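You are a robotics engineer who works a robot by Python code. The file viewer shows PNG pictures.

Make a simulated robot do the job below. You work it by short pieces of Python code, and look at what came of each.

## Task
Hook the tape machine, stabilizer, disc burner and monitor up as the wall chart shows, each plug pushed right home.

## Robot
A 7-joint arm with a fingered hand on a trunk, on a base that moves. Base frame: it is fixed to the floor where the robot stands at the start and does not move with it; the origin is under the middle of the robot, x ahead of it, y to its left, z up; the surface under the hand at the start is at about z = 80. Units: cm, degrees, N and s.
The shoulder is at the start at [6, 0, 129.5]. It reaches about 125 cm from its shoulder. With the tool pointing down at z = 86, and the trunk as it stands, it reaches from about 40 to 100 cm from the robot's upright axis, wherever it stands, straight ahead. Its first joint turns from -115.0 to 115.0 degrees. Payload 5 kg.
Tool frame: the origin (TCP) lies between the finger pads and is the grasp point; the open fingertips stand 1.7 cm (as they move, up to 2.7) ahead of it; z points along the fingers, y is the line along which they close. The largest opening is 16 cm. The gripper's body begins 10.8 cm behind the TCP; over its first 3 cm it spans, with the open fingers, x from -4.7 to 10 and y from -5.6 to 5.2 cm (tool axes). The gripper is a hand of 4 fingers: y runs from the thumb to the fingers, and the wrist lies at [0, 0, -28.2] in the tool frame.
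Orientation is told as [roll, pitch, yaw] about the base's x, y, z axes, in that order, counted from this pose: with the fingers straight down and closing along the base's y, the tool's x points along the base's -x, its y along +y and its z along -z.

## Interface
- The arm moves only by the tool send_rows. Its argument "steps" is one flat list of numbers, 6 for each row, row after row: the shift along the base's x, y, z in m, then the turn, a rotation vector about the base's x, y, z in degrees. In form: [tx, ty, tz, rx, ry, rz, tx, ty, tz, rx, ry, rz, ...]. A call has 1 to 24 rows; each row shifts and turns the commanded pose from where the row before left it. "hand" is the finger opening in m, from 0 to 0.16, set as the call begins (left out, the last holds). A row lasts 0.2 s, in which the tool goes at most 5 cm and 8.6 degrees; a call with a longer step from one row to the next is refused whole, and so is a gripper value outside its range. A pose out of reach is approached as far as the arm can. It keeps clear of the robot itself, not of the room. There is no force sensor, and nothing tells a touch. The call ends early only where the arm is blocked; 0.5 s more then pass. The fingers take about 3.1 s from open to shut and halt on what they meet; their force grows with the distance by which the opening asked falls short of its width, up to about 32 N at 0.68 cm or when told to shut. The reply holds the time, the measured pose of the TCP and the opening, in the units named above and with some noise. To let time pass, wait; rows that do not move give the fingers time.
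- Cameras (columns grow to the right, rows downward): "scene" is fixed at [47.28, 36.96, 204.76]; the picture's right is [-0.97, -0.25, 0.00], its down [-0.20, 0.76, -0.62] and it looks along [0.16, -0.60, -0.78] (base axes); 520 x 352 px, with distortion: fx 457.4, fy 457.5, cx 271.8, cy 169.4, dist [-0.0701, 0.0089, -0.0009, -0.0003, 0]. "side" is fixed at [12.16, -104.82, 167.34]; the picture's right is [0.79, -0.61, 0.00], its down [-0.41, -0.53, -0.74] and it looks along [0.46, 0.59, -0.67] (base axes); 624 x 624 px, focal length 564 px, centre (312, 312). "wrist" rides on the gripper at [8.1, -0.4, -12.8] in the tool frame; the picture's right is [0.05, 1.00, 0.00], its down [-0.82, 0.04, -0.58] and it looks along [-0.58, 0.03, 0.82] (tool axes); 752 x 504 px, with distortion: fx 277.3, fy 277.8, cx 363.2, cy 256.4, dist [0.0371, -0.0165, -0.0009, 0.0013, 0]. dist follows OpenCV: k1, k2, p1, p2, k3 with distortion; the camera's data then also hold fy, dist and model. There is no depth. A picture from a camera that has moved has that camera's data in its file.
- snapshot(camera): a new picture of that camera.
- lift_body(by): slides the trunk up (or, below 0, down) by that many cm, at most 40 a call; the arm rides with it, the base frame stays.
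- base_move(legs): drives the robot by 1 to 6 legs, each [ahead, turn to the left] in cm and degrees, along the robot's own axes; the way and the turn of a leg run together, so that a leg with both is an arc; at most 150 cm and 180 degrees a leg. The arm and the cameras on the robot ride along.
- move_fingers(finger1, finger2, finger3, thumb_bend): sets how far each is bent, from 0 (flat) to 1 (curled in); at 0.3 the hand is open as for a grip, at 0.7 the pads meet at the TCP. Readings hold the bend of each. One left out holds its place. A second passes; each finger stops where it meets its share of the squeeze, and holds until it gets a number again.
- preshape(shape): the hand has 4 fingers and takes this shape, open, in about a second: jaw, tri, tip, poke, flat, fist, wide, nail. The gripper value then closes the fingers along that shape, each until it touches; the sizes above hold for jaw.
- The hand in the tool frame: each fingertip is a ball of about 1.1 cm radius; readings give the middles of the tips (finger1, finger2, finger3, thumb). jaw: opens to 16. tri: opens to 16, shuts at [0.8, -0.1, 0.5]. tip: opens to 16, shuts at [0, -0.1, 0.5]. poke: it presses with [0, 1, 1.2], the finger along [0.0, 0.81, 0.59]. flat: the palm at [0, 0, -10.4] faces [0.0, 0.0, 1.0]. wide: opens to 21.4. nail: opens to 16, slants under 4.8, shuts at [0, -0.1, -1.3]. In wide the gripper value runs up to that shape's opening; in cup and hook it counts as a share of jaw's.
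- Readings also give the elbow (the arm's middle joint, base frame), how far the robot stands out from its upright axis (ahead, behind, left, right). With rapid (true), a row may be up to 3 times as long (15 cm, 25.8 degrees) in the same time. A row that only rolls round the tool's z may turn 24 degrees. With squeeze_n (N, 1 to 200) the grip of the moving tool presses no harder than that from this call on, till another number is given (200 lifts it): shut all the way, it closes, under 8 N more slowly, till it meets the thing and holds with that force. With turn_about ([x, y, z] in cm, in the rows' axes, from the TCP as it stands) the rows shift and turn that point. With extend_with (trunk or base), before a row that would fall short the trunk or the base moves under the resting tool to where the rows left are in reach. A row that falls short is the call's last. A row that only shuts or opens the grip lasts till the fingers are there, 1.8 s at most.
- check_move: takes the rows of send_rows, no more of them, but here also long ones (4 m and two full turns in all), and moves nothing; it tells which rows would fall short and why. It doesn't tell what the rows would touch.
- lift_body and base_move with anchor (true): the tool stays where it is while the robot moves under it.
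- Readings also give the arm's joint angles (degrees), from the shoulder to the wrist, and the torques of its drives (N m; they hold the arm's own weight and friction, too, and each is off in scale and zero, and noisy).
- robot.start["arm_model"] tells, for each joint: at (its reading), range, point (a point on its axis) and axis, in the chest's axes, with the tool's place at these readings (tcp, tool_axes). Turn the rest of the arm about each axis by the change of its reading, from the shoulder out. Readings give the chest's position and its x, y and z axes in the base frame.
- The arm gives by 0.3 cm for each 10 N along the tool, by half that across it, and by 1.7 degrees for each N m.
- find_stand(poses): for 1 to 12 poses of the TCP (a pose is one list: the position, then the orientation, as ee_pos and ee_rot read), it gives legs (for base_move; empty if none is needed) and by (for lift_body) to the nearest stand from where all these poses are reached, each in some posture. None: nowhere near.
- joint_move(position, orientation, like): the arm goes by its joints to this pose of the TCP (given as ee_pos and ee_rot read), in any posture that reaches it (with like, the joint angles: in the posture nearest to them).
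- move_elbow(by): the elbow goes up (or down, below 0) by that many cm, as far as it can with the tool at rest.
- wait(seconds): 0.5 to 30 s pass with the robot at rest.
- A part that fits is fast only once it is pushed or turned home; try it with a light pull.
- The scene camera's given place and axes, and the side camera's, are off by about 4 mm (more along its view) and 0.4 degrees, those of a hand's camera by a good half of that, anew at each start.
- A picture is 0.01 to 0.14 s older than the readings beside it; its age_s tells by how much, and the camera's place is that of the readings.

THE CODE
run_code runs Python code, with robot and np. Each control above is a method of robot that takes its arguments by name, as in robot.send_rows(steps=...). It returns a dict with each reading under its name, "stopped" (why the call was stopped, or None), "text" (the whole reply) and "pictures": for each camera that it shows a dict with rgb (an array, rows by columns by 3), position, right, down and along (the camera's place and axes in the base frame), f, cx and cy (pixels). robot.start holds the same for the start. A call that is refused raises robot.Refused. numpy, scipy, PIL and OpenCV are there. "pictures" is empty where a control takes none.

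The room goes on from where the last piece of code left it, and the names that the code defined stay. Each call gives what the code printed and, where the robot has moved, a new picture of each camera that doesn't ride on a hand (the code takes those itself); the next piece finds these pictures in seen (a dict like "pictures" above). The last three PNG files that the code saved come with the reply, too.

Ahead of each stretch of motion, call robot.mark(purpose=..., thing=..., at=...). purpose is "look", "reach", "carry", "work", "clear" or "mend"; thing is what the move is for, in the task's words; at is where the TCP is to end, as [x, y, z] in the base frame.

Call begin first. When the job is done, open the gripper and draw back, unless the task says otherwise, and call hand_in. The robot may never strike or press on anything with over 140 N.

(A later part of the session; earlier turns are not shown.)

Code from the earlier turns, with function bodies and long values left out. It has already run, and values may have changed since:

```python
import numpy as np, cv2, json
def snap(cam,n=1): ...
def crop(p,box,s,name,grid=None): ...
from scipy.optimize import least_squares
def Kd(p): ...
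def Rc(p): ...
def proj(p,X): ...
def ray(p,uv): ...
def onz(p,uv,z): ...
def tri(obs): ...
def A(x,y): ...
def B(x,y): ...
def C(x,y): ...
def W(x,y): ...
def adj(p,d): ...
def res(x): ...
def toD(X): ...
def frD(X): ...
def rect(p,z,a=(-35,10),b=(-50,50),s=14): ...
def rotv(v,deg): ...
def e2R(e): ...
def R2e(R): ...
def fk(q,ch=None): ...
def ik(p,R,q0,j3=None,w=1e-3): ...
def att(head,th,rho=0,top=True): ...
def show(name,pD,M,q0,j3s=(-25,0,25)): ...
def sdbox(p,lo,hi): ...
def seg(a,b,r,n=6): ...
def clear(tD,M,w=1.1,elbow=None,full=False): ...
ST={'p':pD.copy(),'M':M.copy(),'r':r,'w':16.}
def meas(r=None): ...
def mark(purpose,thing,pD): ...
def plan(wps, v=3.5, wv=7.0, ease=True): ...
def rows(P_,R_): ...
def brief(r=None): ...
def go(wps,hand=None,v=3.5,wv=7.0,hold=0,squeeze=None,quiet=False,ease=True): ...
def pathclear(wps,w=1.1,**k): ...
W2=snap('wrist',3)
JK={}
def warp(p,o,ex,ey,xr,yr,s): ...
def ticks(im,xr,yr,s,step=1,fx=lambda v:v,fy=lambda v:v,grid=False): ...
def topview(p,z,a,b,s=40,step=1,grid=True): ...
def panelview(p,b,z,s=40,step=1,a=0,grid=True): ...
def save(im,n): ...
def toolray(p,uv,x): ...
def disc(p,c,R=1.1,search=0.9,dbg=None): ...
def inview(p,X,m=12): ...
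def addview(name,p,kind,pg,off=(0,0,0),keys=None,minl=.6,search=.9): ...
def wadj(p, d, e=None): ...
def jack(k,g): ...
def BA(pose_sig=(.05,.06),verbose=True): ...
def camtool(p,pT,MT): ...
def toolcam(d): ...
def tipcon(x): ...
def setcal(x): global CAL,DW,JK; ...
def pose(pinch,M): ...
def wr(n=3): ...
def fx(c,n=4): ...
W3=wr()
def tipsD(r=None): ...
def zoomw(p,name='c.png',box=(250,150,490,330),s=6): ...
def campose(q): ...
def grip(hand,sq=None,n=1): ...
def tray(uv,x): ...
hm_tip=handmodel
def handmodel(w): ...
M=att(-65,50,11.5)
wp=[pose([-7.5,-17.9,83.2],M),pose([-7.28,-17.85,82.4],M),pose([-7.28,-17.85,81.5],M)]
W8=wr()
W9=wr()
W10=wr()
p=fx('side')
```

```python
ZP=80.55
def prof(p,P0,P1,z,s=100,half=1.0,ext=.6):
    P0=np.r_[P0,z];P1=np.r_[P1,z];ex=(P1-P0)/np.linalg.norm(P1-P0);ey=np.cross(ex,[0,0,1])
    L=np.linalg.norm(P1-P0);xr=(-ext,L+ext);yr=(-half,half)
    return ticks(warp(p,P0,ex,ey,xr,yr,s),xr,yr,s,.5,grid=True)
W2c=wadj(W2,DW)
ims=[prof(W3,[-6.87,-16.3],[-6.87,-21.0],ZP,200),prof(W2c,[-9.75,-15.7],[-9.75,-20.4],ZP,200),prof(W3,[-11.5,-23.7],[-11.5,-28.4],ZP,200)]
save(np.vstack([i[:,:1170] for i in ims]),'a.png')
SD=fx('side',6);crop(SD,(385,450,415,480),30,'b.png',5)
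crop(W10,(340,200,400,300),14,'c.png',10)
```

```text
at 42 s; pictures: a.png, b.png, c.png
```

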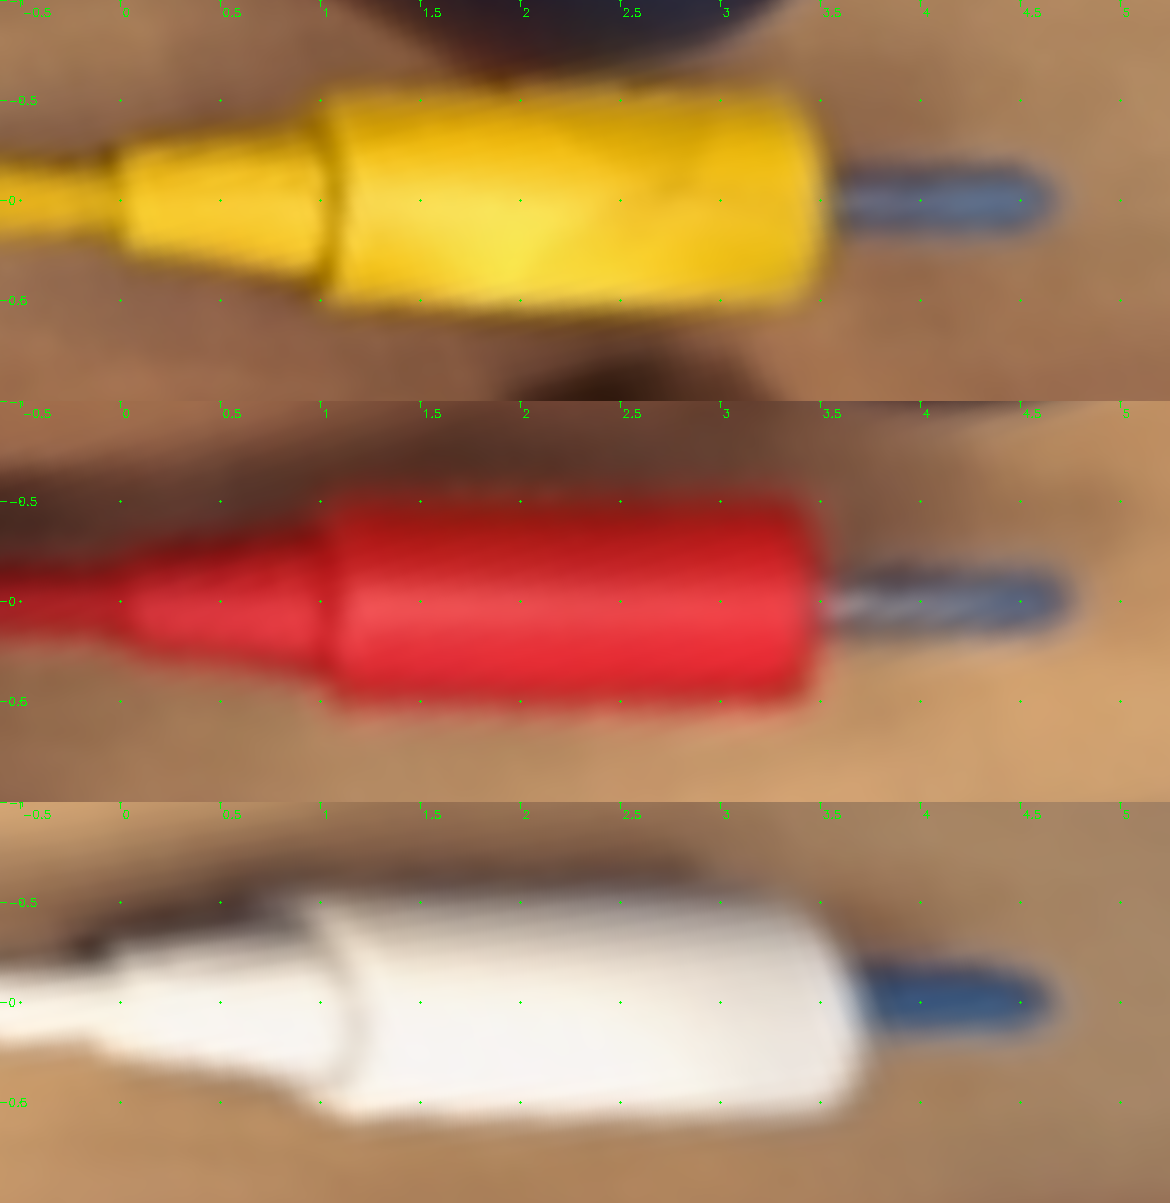

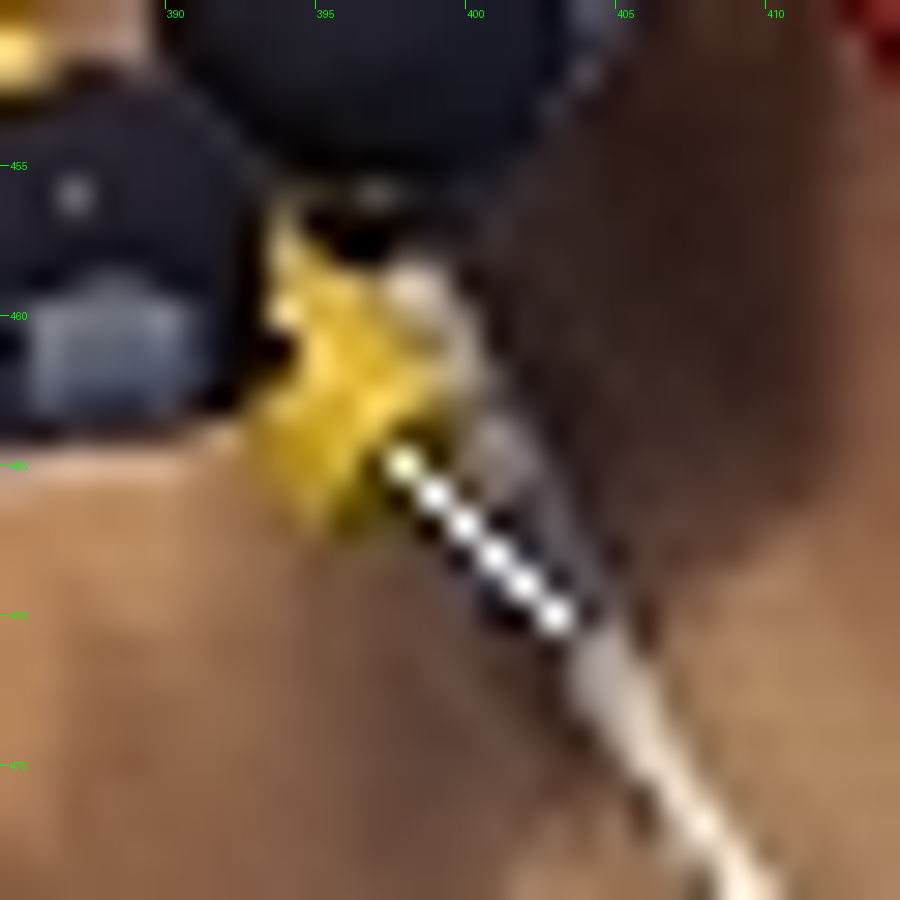

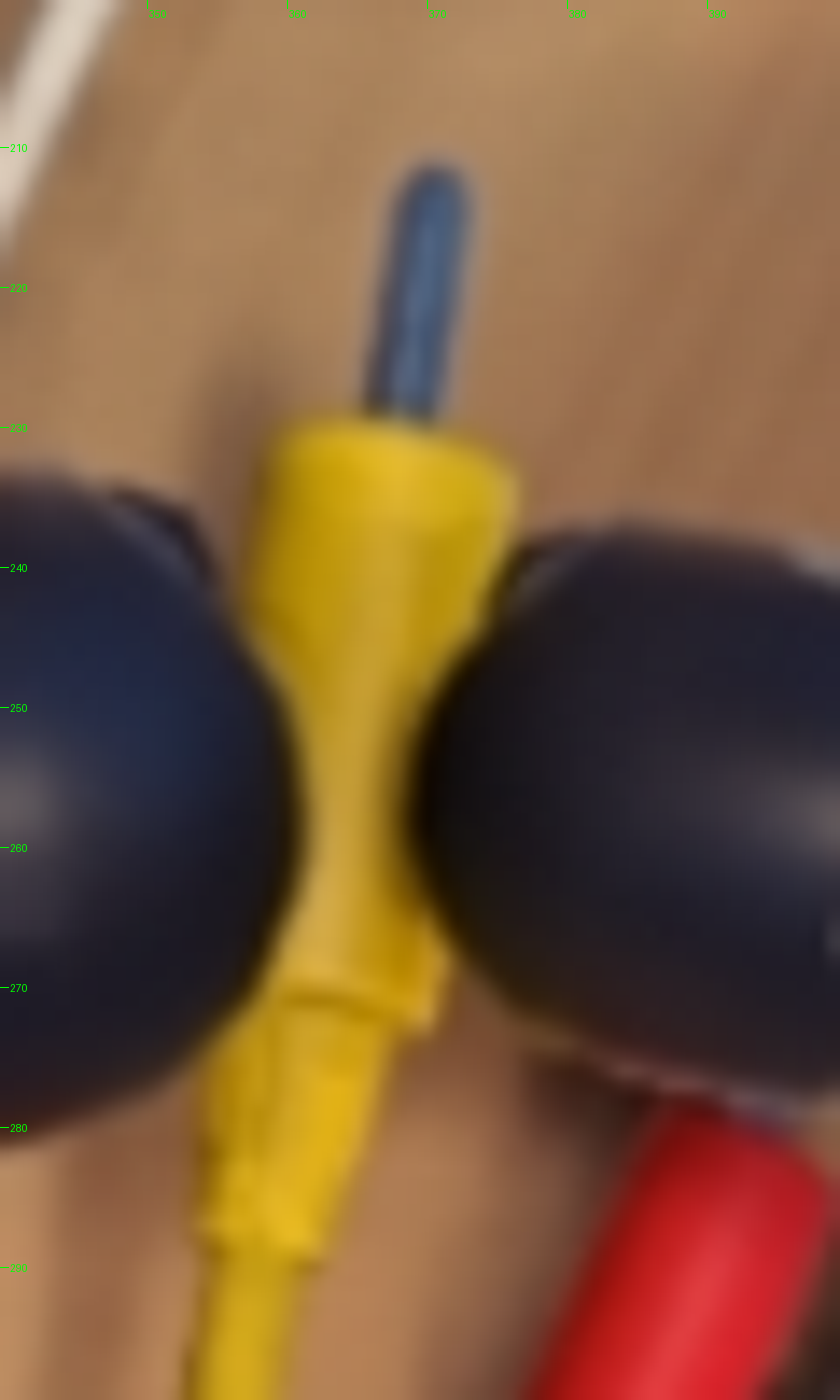

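```python
LP,LB,LR,RB,RP=1.28,2.42,1.0,0.525,0.16
def dirv(head,pitch): h,p=np.radians([head,pitch]);return np.array([np.cos(h)*np.cos(p),np.sin(h)*np.cos(p),np.sin(p)])
def plugfeat(cam,S,d):
    # S shoulder centre, d axis (desk frame): picture places of pin apex, front rim, rear rim, relief end, and the body's half width
    o=toD(cam['position']);v=S-o;v/=np.linalg.norm(v);side=np.cross(d,v);side/=np.linalg.norm(side);up=np.cross(side,d)
    if up@v>0: up=-up
    c=S+d*(LP-RP);vv=(c-o)/np.linalg.norm(c-o);t=d-vv*(d@vv);t/=np.linalg.norm(t)
    sg=1 if d@v>0 else -1
    pts=[c+t*RP,S+sg*up*(RB-.04),S-d*LB+up*RB*.95,S-d*(LB+LR),S-d*.3+side*RB,S-d*.3-side*RB]
    return proj(cam,frD(np.array(pts)))
def fitplug(cam,apex,front,rear,end,S0_,hd,extra=None,pit=0):
    def f(x):
        S=x[:3];d=dirv(x[3],x[4]);F=plugfeat(cam,S,d)
        r=list((F[0]-apex)/.3)
        ax=F[0]-F[3];ax/=np.linalg.norm(ax);nx=np.array([-ax[1],ax[0]])
        if front is not None: r+=[(F[1]-front)@ax/.4,(F[1]-front)@nx/.8]
        if rear is not None: r+=[(F[2]-rear)@ax/.6,(F[2]-rear)@nx/1.0]
        if end is not None: r+=list((F[3]-end)/.5)
        r+=[(x[4]-pit)/15]
        if extra: r+=list(extra(S,d))
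        return np.array(r)
    s=least_squares(f,np.r_[S0_,hd,0]);sd=np.sqrt(np.diag(np.linalg.inv(s.jac.T@s.jac)))
    print('fit',s.x,'sd',sd,'res',s.fun.round(1));return s.x
tp=tipsD();mid=(tp[1]+tp[3])/2;print('mid',mid)
ap,fr,re_,en=np.array([370.8,211.0]),np.array([368.3,229.4]),np.array([362,270.6]),np.array([358,288.8])
x1=fitplug(W10,ap,fr,re_,en,mid+[.7,-1.6,-.9],-70)
def ex(S,d): return np.r_[(proj(SD,frD(S+d*(LP-.1)))[0]-[402.8,470.2])/.7,(proj(SD,frD(S))[0]-[397,464.9])/.7]
x2=fitplug(W10,ap,fr,re_,en,mid+[.7,-1.6,-.9],-70,ex)
print('table one',);x3=fitplug(W8,np.array([377.8,216.8]),np.array([372,233.3]),np.array([358.5,271.5]),np.array([353,290.2]),np.array([-6.9,-19.7,80.55]),-80)
```

```text
mid [ -6.85 -17.88  85.52]
fit [ -6.69 -19.98  84.32 -71.21   5.71] sd [0.02 0.06 0.13 0.55 1.91] res [ 0.2  0.1  0.1 -0.5 -0.  -0.8  0.4  0.1  0.4]
fit [ -6.69 -19.95  84.37 -71.43   4.87] sd [0.01 0.04 0.08 0.51 1.62] res [ 0.5  0.4  0.2 -0.4 -0.  -0.8  0.4  0.5  0.3  1.4 -0.5  2.6  0.7]
table one
fit [ -6.99 -19.84  80.28 -81.26   2.81] sd [0.02 0.07 0.16 0.48 1.93] res [-0.1  0.1  0.3  0.2 -0.4  0.7 -0.2 -0.2  0.2]
at 42 s; pictures: none, as the robot has not moved
```

```python
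ST['r']=robot.move_fingers(finger1=1.0,finger3=0.0);brief()
print(robot.check_move(steps=[0]*6)['text'])
W11=wr();crop(W11,(150,100,600,450),3,'c.png',20)
p=fx('side');crop(p,(320,390,440,510),8,'b.png')
```

```text
t 43.2 tcp [ -6.78 -18.89  84.68] err [ 0.24 -0.01 -0.03] rot err [-0.06  0.15 -0.13] w 9.53 stop None
  q [42.9, 69.9, 0.1, 85.6, 72.7, -39.0, 44.3] tq [-0.42, -52.45, -0.11, -9.6, -0.59, -1.41, -0.15] 
  tips [[3.01, 8.82, 0.73], [0.14, 1.07, -1.14], [-3.05, 11.28, -0.6], [-0.05, -1.5, -1.38]] bend [0.31, 0.74, 0.12, 0.6]
every row is in reach
fingertips at the last pose, as now bent (base frame): [[49.0, -73.7, 88.2], [56.0, -69.5, 85.6], [45.3, -69.1, 85.0], [58.5, -69.0, 85.3]]
at 43 s; pictures: scene, side, c.png, b.png
```

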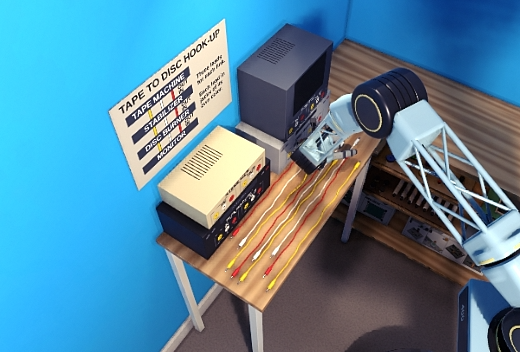

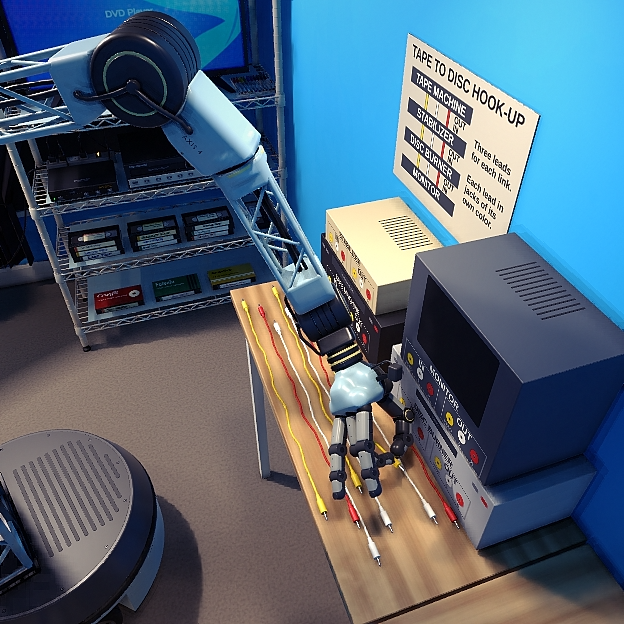

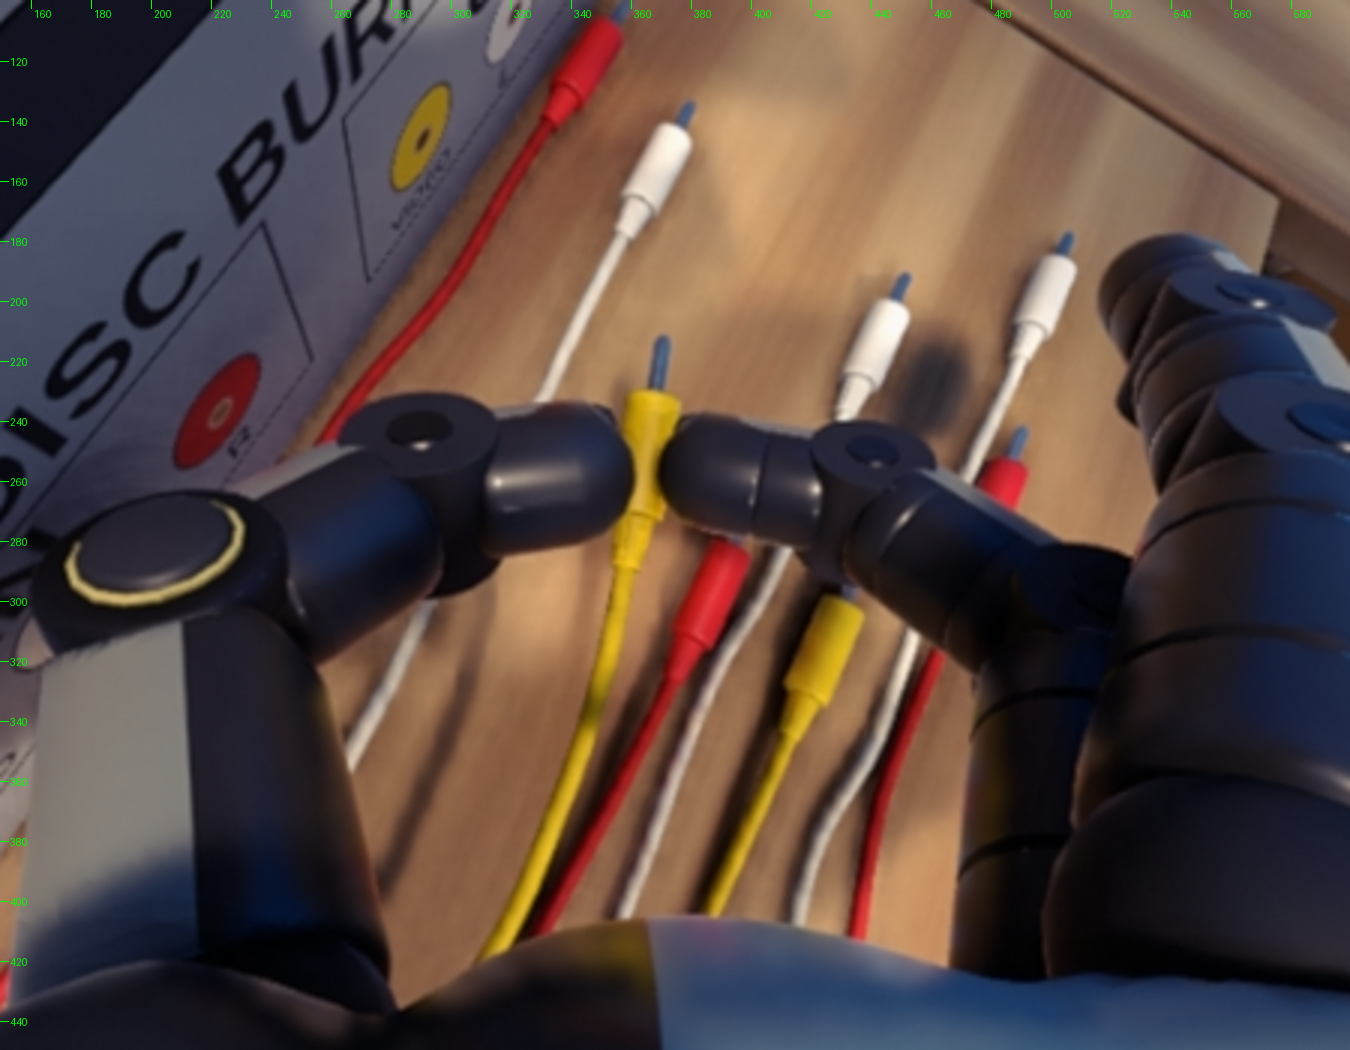

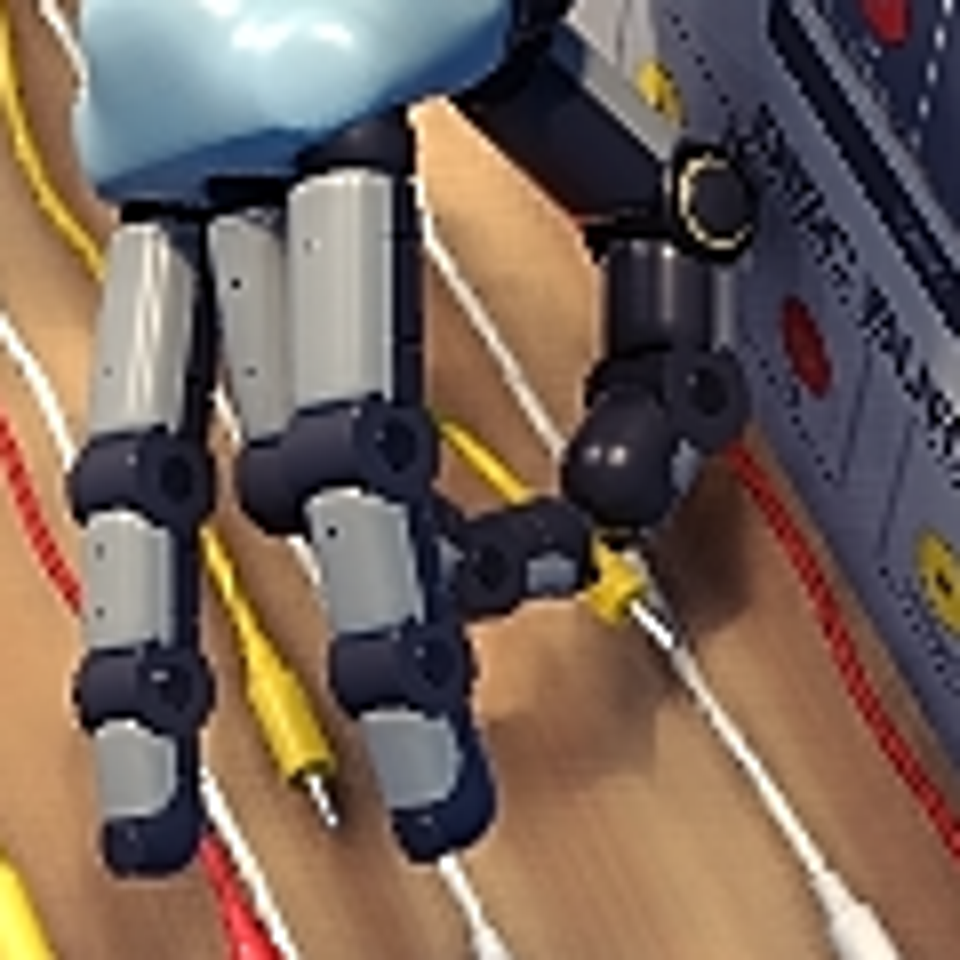

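```python
pT,MT=meas()
mark('carry','yellow lead to tape machine OUT',[-3,17.2,85])
wp=[pose([-9,-14,91],att(-45,50,10)),pose([-10,-4,93],att(-15,50,8)),pose([-10,6,91],att(3,50,6))]
print(pathclear(wp,.3,v=3))
go(wp,v=3)
W12=wr();crop(W12,(0,0,752,504),1.6,'c.png')
```

```text
(13, [('thumb/burn', 1.7), ('palm/mon', 4.0), ('thumb/mon', 4.0), ('palm/burn', 4.2), ('cam/mon', 4.5), ('thumb/table', 5.3)])
t 46.2 tcp [-8.89  5.82 90.03] err [ 0.1  -0.01 -0.15] rot err [0.02 0.23 0.07] w 9.2 stop None
  q [63.0, 58.8, 19.0, 117.1, -20.2, -37.9, 64.6] tq [-0.99, -44.65, 8.2, -4.92, -0.12, -1.56, -0.16] 
  tips [[3.04, 8.41, 0.84], [0.14, 1.07, -1.14], [-2.98, 11.56, -0.83], [-0.05, -1.5, -1.38]] bend [0.32, 0.74, 0.1, 0.6]
at 46 s; pictures: scene, side, c.png
```

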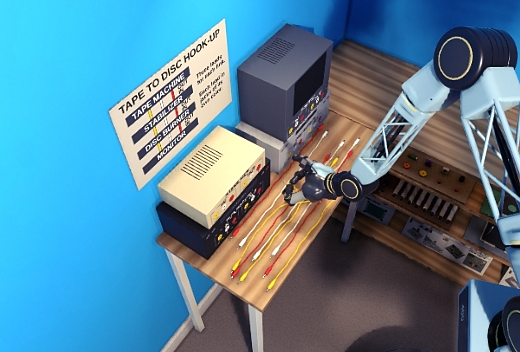

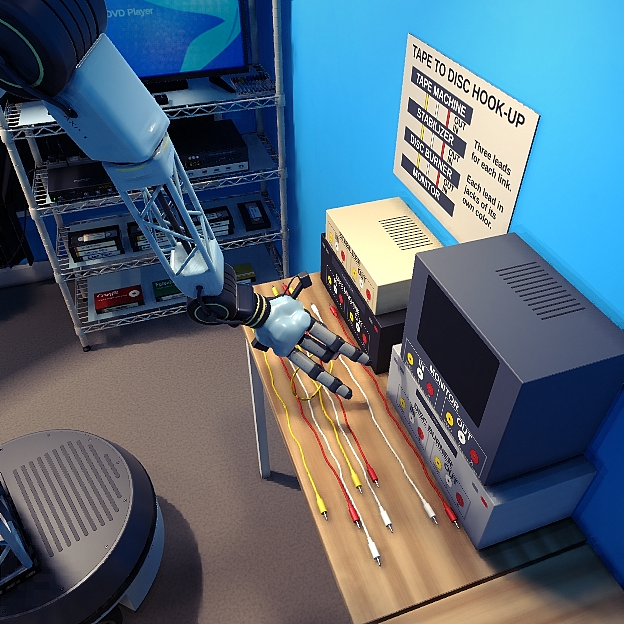

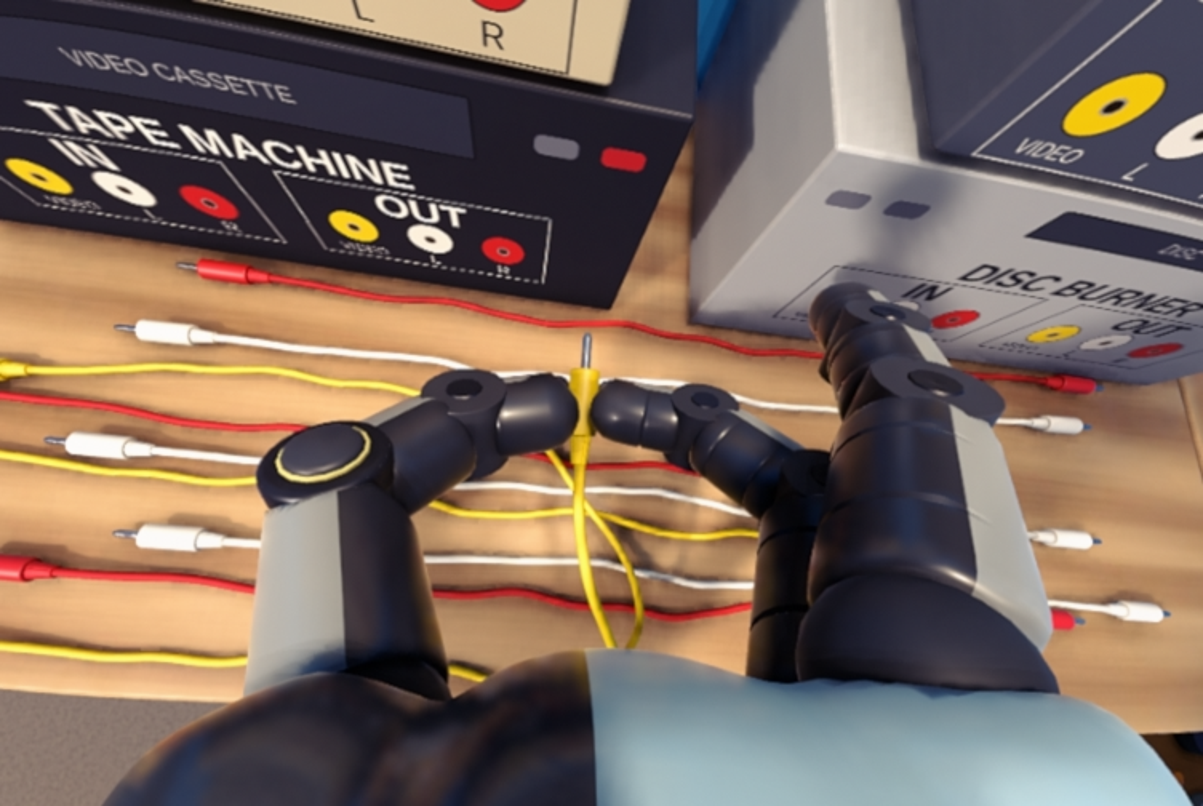

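```python
zoomw(W12,box=(300,190,430,310),s=9)
addview('W12',W12['raw'],'wrist',W12,search=.6)
XB=BA((.1,.12));setcal(XB)
p=fx('side');crop(p,(240,270,400,430),7,'b.png')
```

```text
W12 TI_y [ 0.   -0.31  0.11] 1.07 1.0 275
W12 TI_w [ 0.   -0.3   0.13] 1.08 0.96 341
W12 TI_r [ 0.   -0.27  0.15] 1.07 1.0 163
W12 TO_y [ 0.   -0.2   0.17] 1.08 1.0 276
W12 TO_w [ 0.   -0.16  0.19] 1.07 0.92 339
W12 TO_r [ 0.   -0.1   0.21] 1.06 0.96 167
W12 BI_r [0.   0.4  0.31] 1.07 0.73 121
W12 BO_y [0.   0.56 0.33] 1.02 1.0 91
W12 BO_w [0.   0.67 0.36] 0.98 0.88 74
W12 BO_r [0.   0.79 0.37] 1.07 1.0 70
W12 MI_y [0.   0.26 0.09] 1.03 1.0 232
geom [-0.29  0.17 -0.23 -0.3   0.07  0.08] sd [0.07 0.21 0.08 0.07 0.15 0.14]
scene [-0.1   0.27  0.02  0.12  0.31  0.06]
side [-0.04 -0.04  0.01  0.14 -0.19 -0.09]
wrist [-0.16 -0.08 -0.48  0.19 -0.01  0.16] sd [0.05 0.05 0.15 0.07 0.08 0.12]
  W0 [-0.04 -0.06 -0.04 -0.12  0.   -0.03]
  W1 [ 0.12 -0.03 -0.03  0.01  0.02  0.06]
  W2 [ 0.02  0.03 -0.02  0.02 -0.01 -0.04]
  W3 [ 0.04 -0.05  0.05 -0.04 -0.01  0.01]
  W12 [-0.13  0.09  0.04  0.01 -0.03 -0.11]
rms 0.43529153323505737
at 46 s; pictures: c.png, b.png
```

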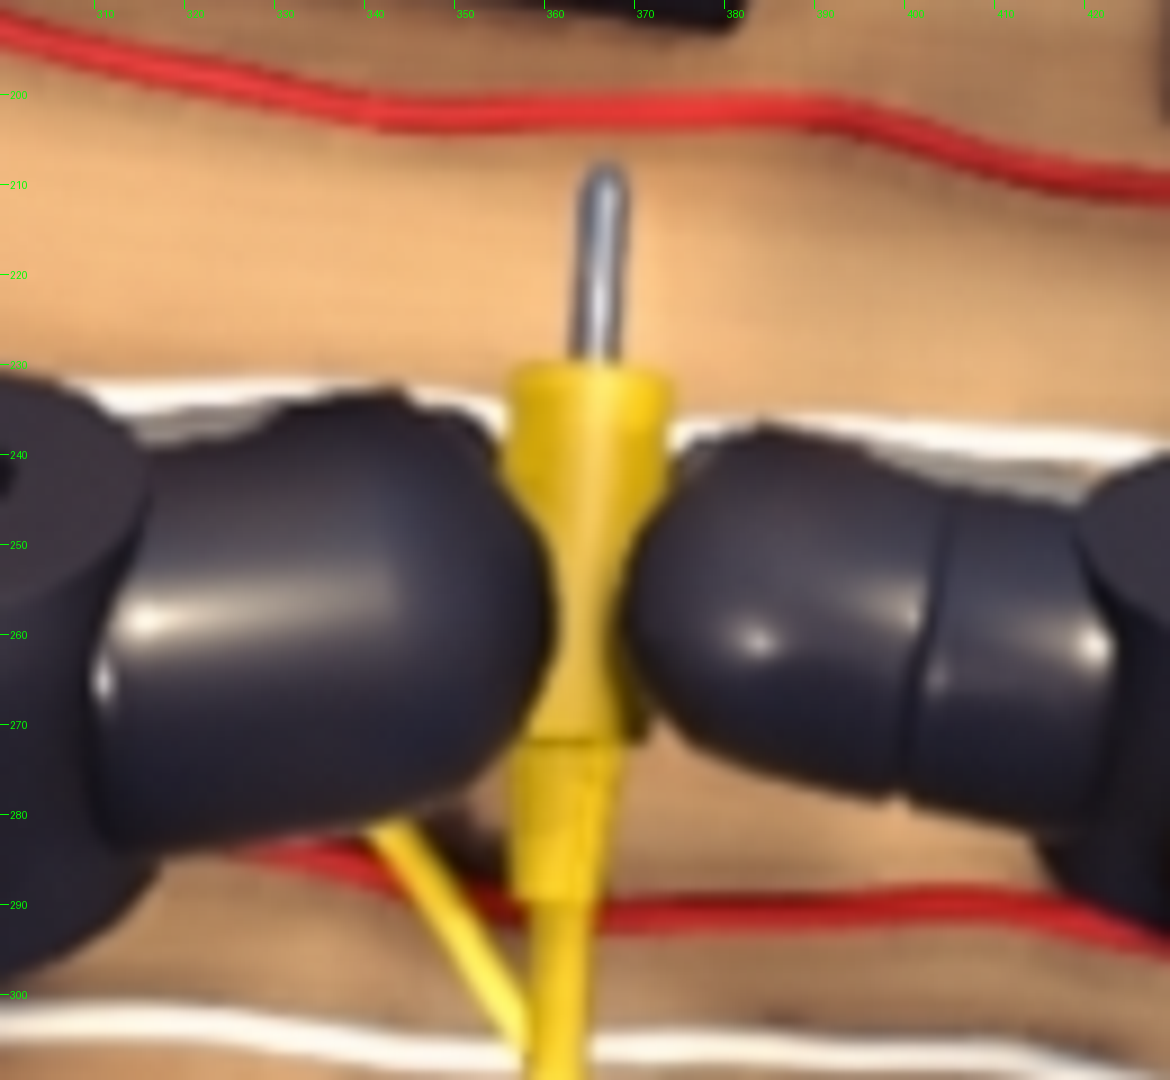

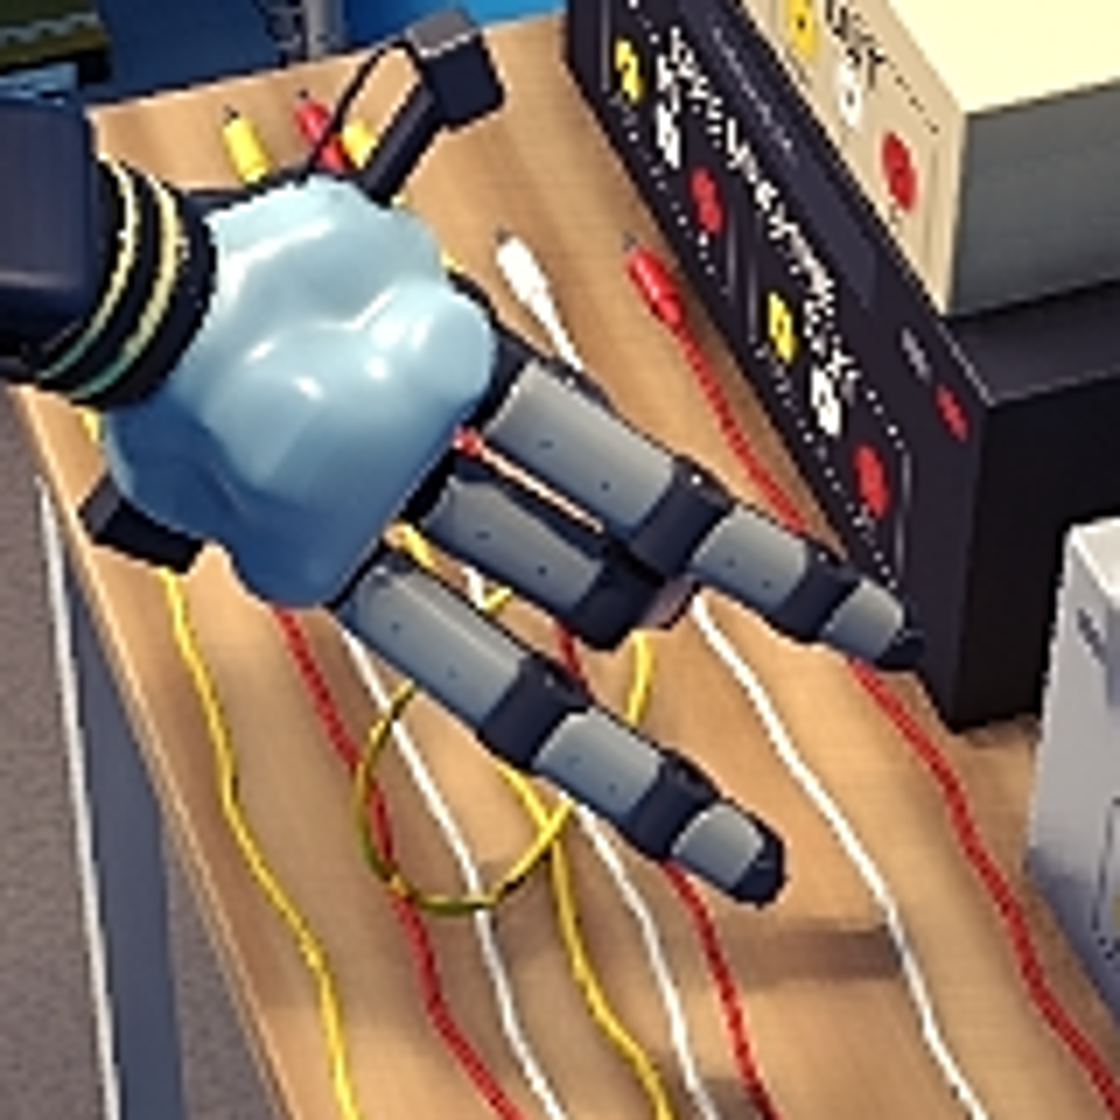

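```python
W12=wadj(W12['raw'],DW)|{'raw':W12['raw']}
tp=tipsD();mid=(tp[1]+tp[3])/2;print('mid',mid)
x1=fitplug(W12,np.array([367.0,207.3]),np.array([365.2,229.7]),np.array([362.6,271.8]),np.array([361.5,289.7]),mid+[2,0,-.7],3)
grip(0,15)
W13=wr();zoomw(W13,box=(300,190,430,310),s=9)
```

```text
mid [-9.84  6.07 90.85]
fit [-7.89  5.9  90.11  3.16 16.04] sd [0.04 0.02 0.1  0.48 1.85] res [-0.1  0.5  1.1  0.3 -1.5  0.1 -0.  -0.7  1.1]
t 46.9 tcp [-8.89  5.81 90.05] err [ 0.11 -0.02 -0.13] rot err [0.02 0.23 0.07] w 0.0 stop None
  q [63.2, 58.8, 19.1, 117.1, -20.3, -37.8, 64.7] tq [-0.33, -43.52, 7.59, -4.27, -0.25, -1.52, -0.14] 
  tips [[3.04, 10.79, -0.31], [0.14, 1.07, -1.14], [-2.94, 11.35, -0.52], [-0.01, -1.49, -1.35]] bend [0.16, 0.74, 0.12, 0.85]
at 47 s; pictures: scene, side, c.png
```

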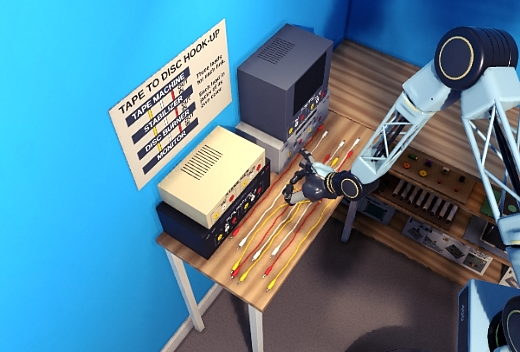

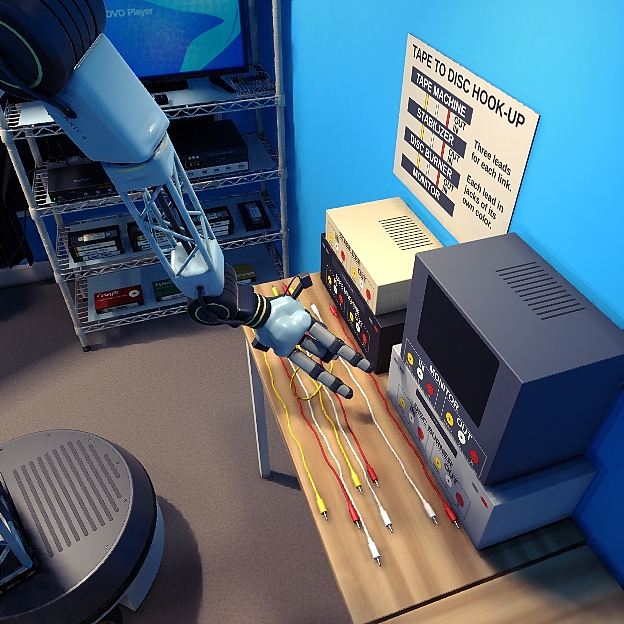

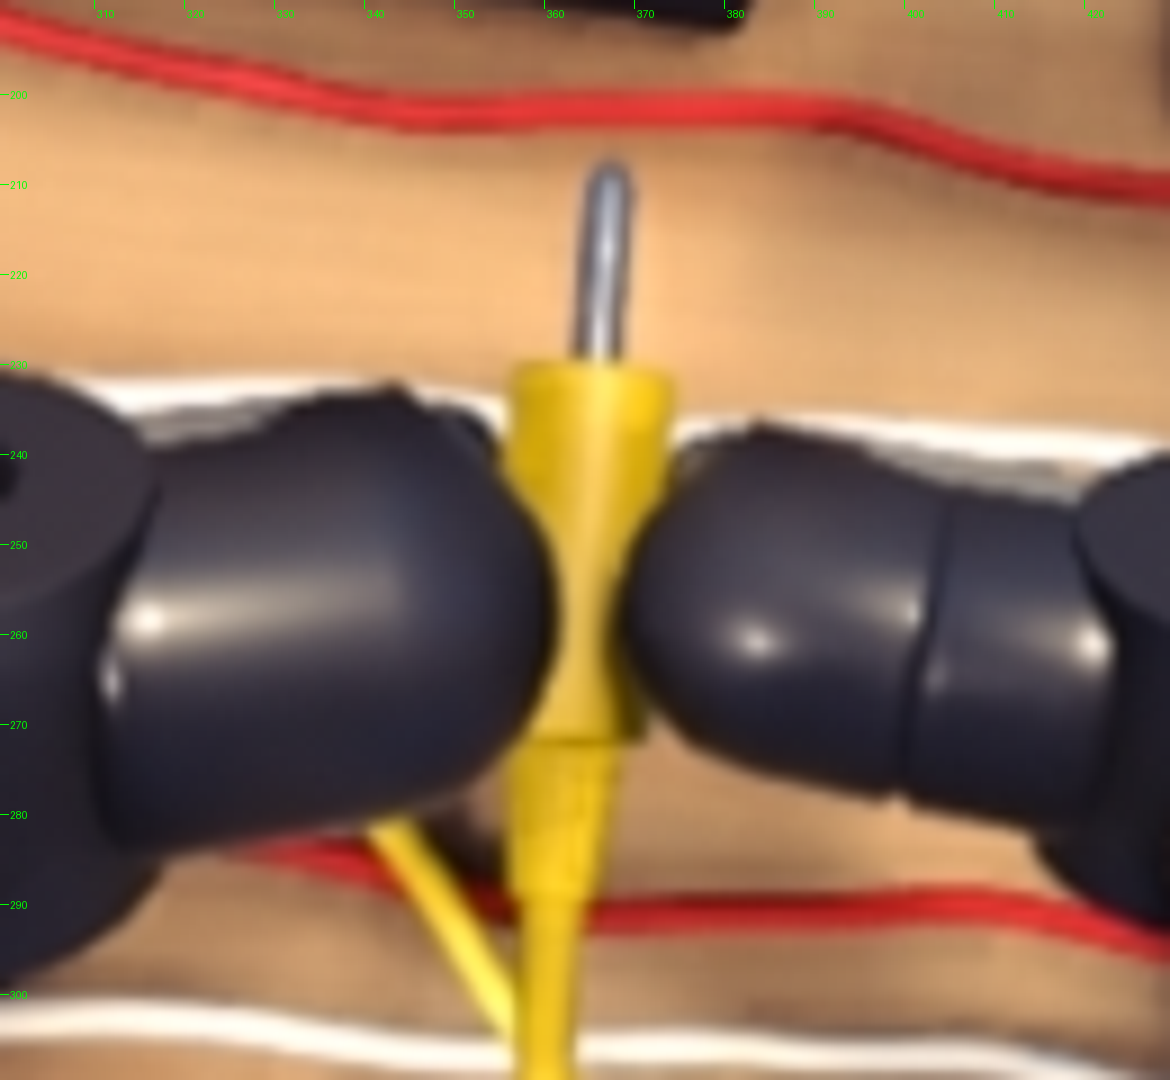

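```python
print(ST['r']['shape'])
ST['r']=robot.move_fingers(finger1=1.0,finger3=0.0);brief();print(ST['r']['shape'])
print(robot.check_move(steps=[0]*6)['text'])
W14=wr();crop(W14,(150,100,600,450),3,'c.png',20)
```

```text
nail
t 48.2 tcp [-8.89  5.81 90.04] err [ 0.11 -0.02 -0.14] rot err [0.02 0.23 0.07] w 8.27 stop None
  q [63.2, 58.8, 19.1, 117.1, -20.3, -37.8, 64.7] tq [-0.81, -44.4, 7.66, -4.3, -0.25, -1.5, -0.19] 
  tips [[3.08, 7.47, 1.08], [-0.02, 1.04, -0.98], [-3.0, 12.54, -1.53], [-0.01, -1.49, -1.35]] bend [0.37, 0.74, 0.02, 0.6]
fingers
every row is in reach
fingertips at the last pose, as now bent (base frame): [[63.8, -54.0, 92.4], [62.1, -47.0, 90.9], [56.7, -57.5, 90.1], [62.5, -44.5, 90.8]]
at 48 s; pictures: scene, side, c.png
```

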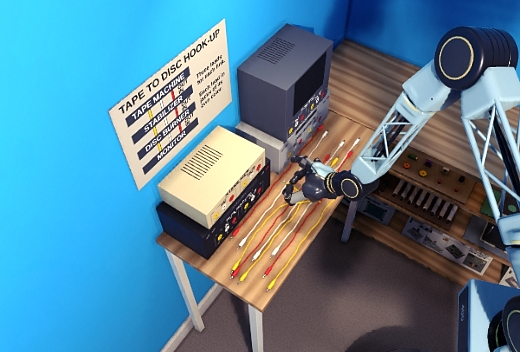

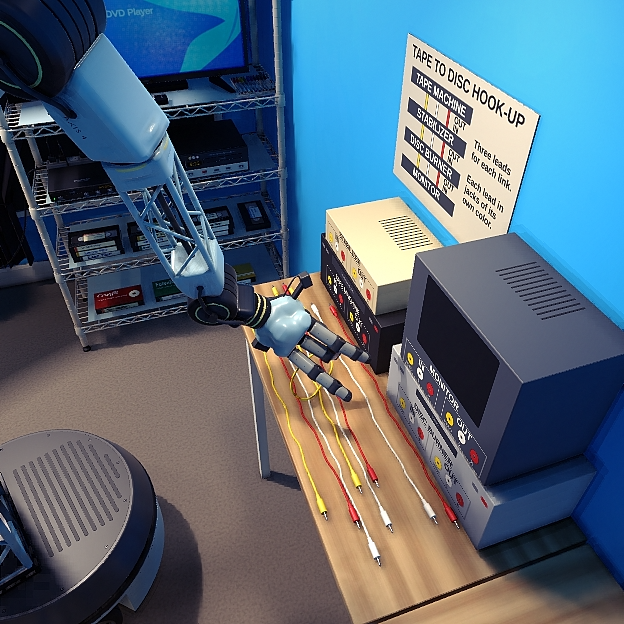

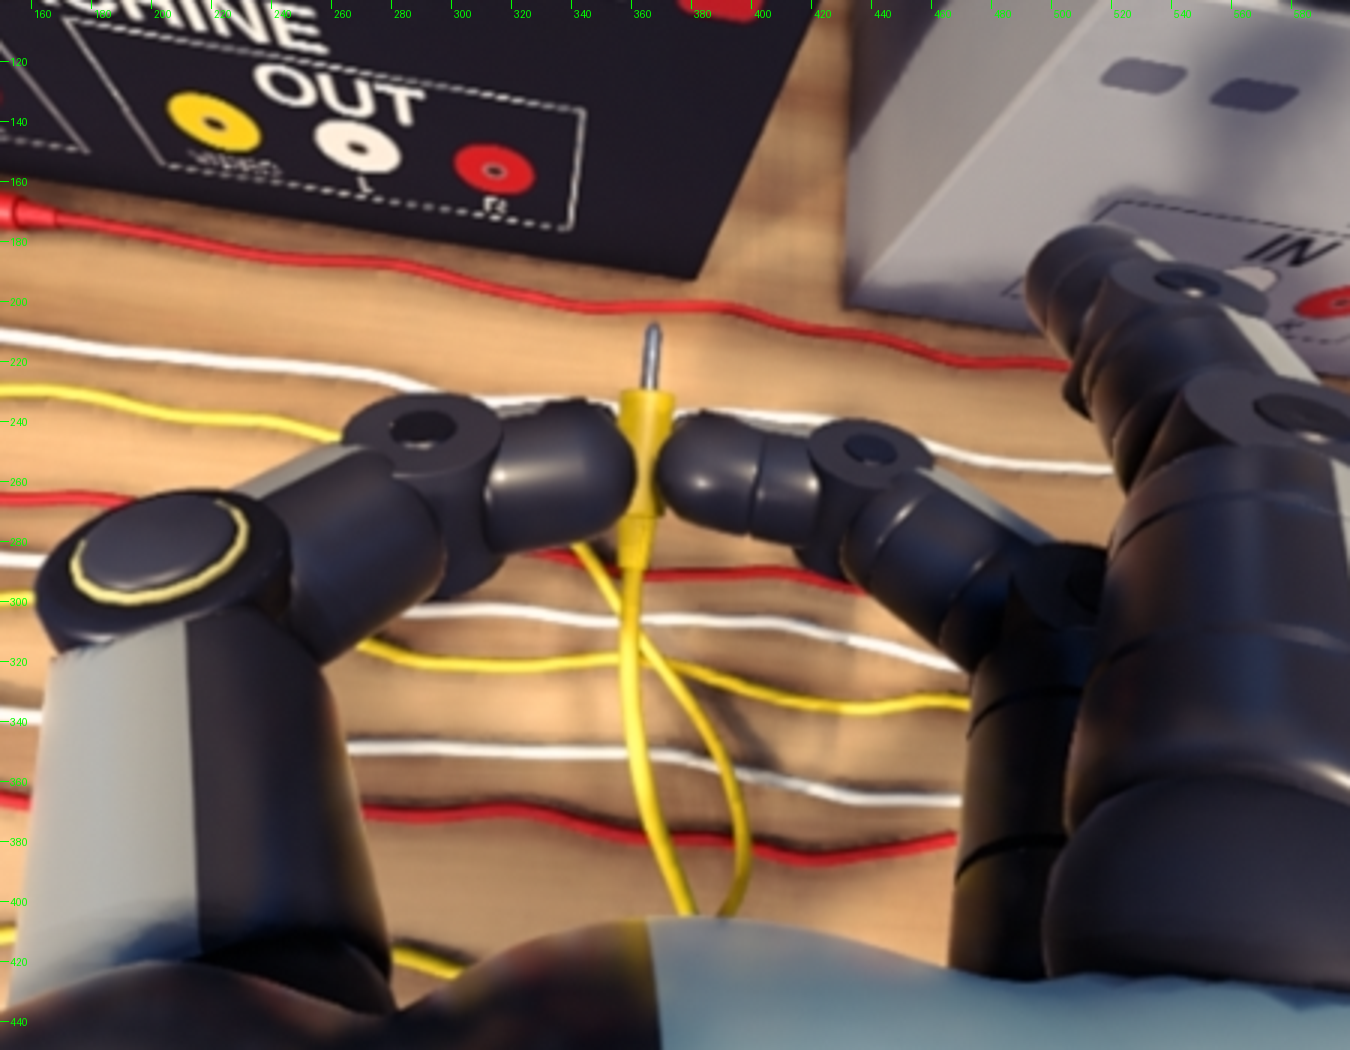

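```python
ST['r']=robot.move_fingers(finger1=0.0);brief()
if ST['r']['bend'][0]>0.05: ST['r']=robot.move_fingers(finger1=0.0);brief()
def inhand(cam,x):
    pT,MT=campose(cam);return (x[:3]-pT)@MT,dirv(x[3],x[4])@MT
St,dt=inhand(W12,x1+[0,0,.1,0,-2]);print(St,dt)
def tcp_for(tip,M,St,dt): return (np.array(tip,float)-M@(St+dt*LP),M)
J=JK['TO_y'];print(J)
M=att(-1.5,48,4);print('plug dir',M@dt)
tg=tcp_for(J+[-1.3,0,0],M,St,dt)
wp=[(tg[0]+[-2.5,-3,2],att(0,49,5)),tg]
print(pathclear(wp,.3,v=2.5))
```

```text
t 49.5 tcp [-8.89  5.81 90.05] err [ 0.11 -0.02 -0.13] rot err [0.02 0.23 0.07] w 10.61 stop None
  q [63.2, 58.8, 19.1, 117.1, -20.3, -37.8, 64.7] tq [-0.19, -43.83, 7.78, -4.84, -0.24, -1.53, -0.07] 
  tips [[3.03, 10.17, 0.09], [-0.09, 0.4, -1.61], [-2.98, 12.67, -1.71], [-0.01, -1.37, -1.4]] bend [0.21, 0.78, 0.0, 0.86]
t 50.9 tcp [-8.89  5.81 90.04] err [ 0.11 -0.02 -0.14] rot err [0.02 0.23 0.07] w 12.76 stop None
  q [63.2, 58.8, 19.1, 117.1, -20.3, -37.8, 64.7] tq [-0.51, -44.14, 7.84, -5.11, -0.15, -1.58, -0.12] 
  tips [[2.98, 12.59, -1.67], [-0.09, 0.4, -1.61], [-2.98, 12.67, -1.71], [-0.01, -1.37, -1.4]] bend [0.0, 0.78, 0.0, 0.86]
[ 0.67 -0.05  0.71] [0.81 0.02 0.58]
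[-0.26 17.17 84.67]
plug dir [ 0.98 -0.03  0.21]
(8, [('f1/tape', 1.6), ('f3/table', 2.8), ('f2/tape', 3.1), ('thumb/tape', 3.1), ('thumb/table', 3.9), ('f2/table', 4.0)])
at 51 s; pictures: scene, side
```

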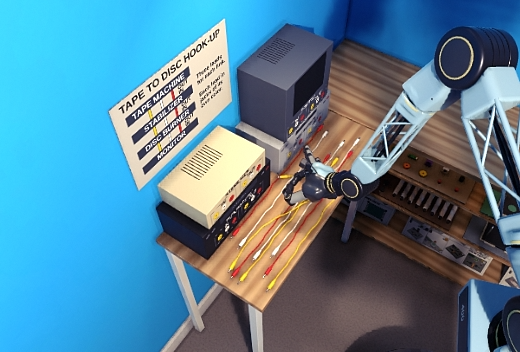

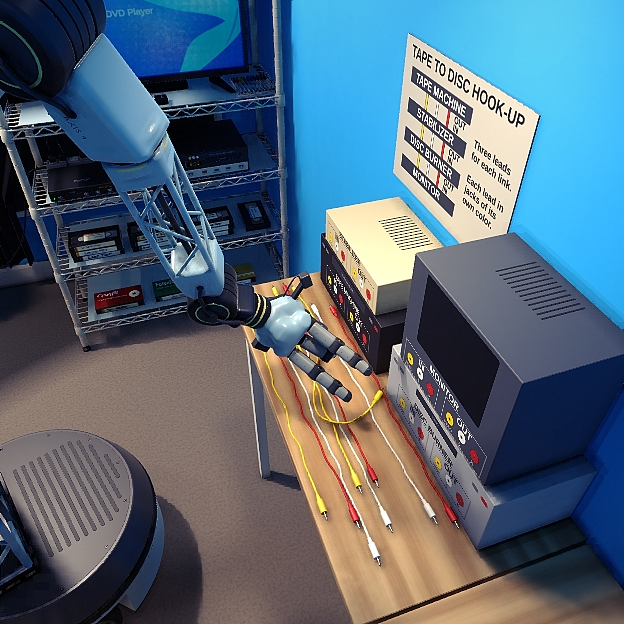

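```python
W15=wr();crop(W15,(0,0,752,504),1.8,'c.png')
SD=fx('side');SC=fx('scene')
save(np.vstack([topview(SD,ZP,(-24,2),(-35,42),19,5),topview(SC,ZP,(-24,2),(-35,42),19,5),topview(W15,ZP,(-24,2),(-35,42),19,5)]),'a.png')
crop(SD,(290,340,410,450),9,'b.png')
```

```text
at 51 s; pictures: c.png, a.png, b.png
```

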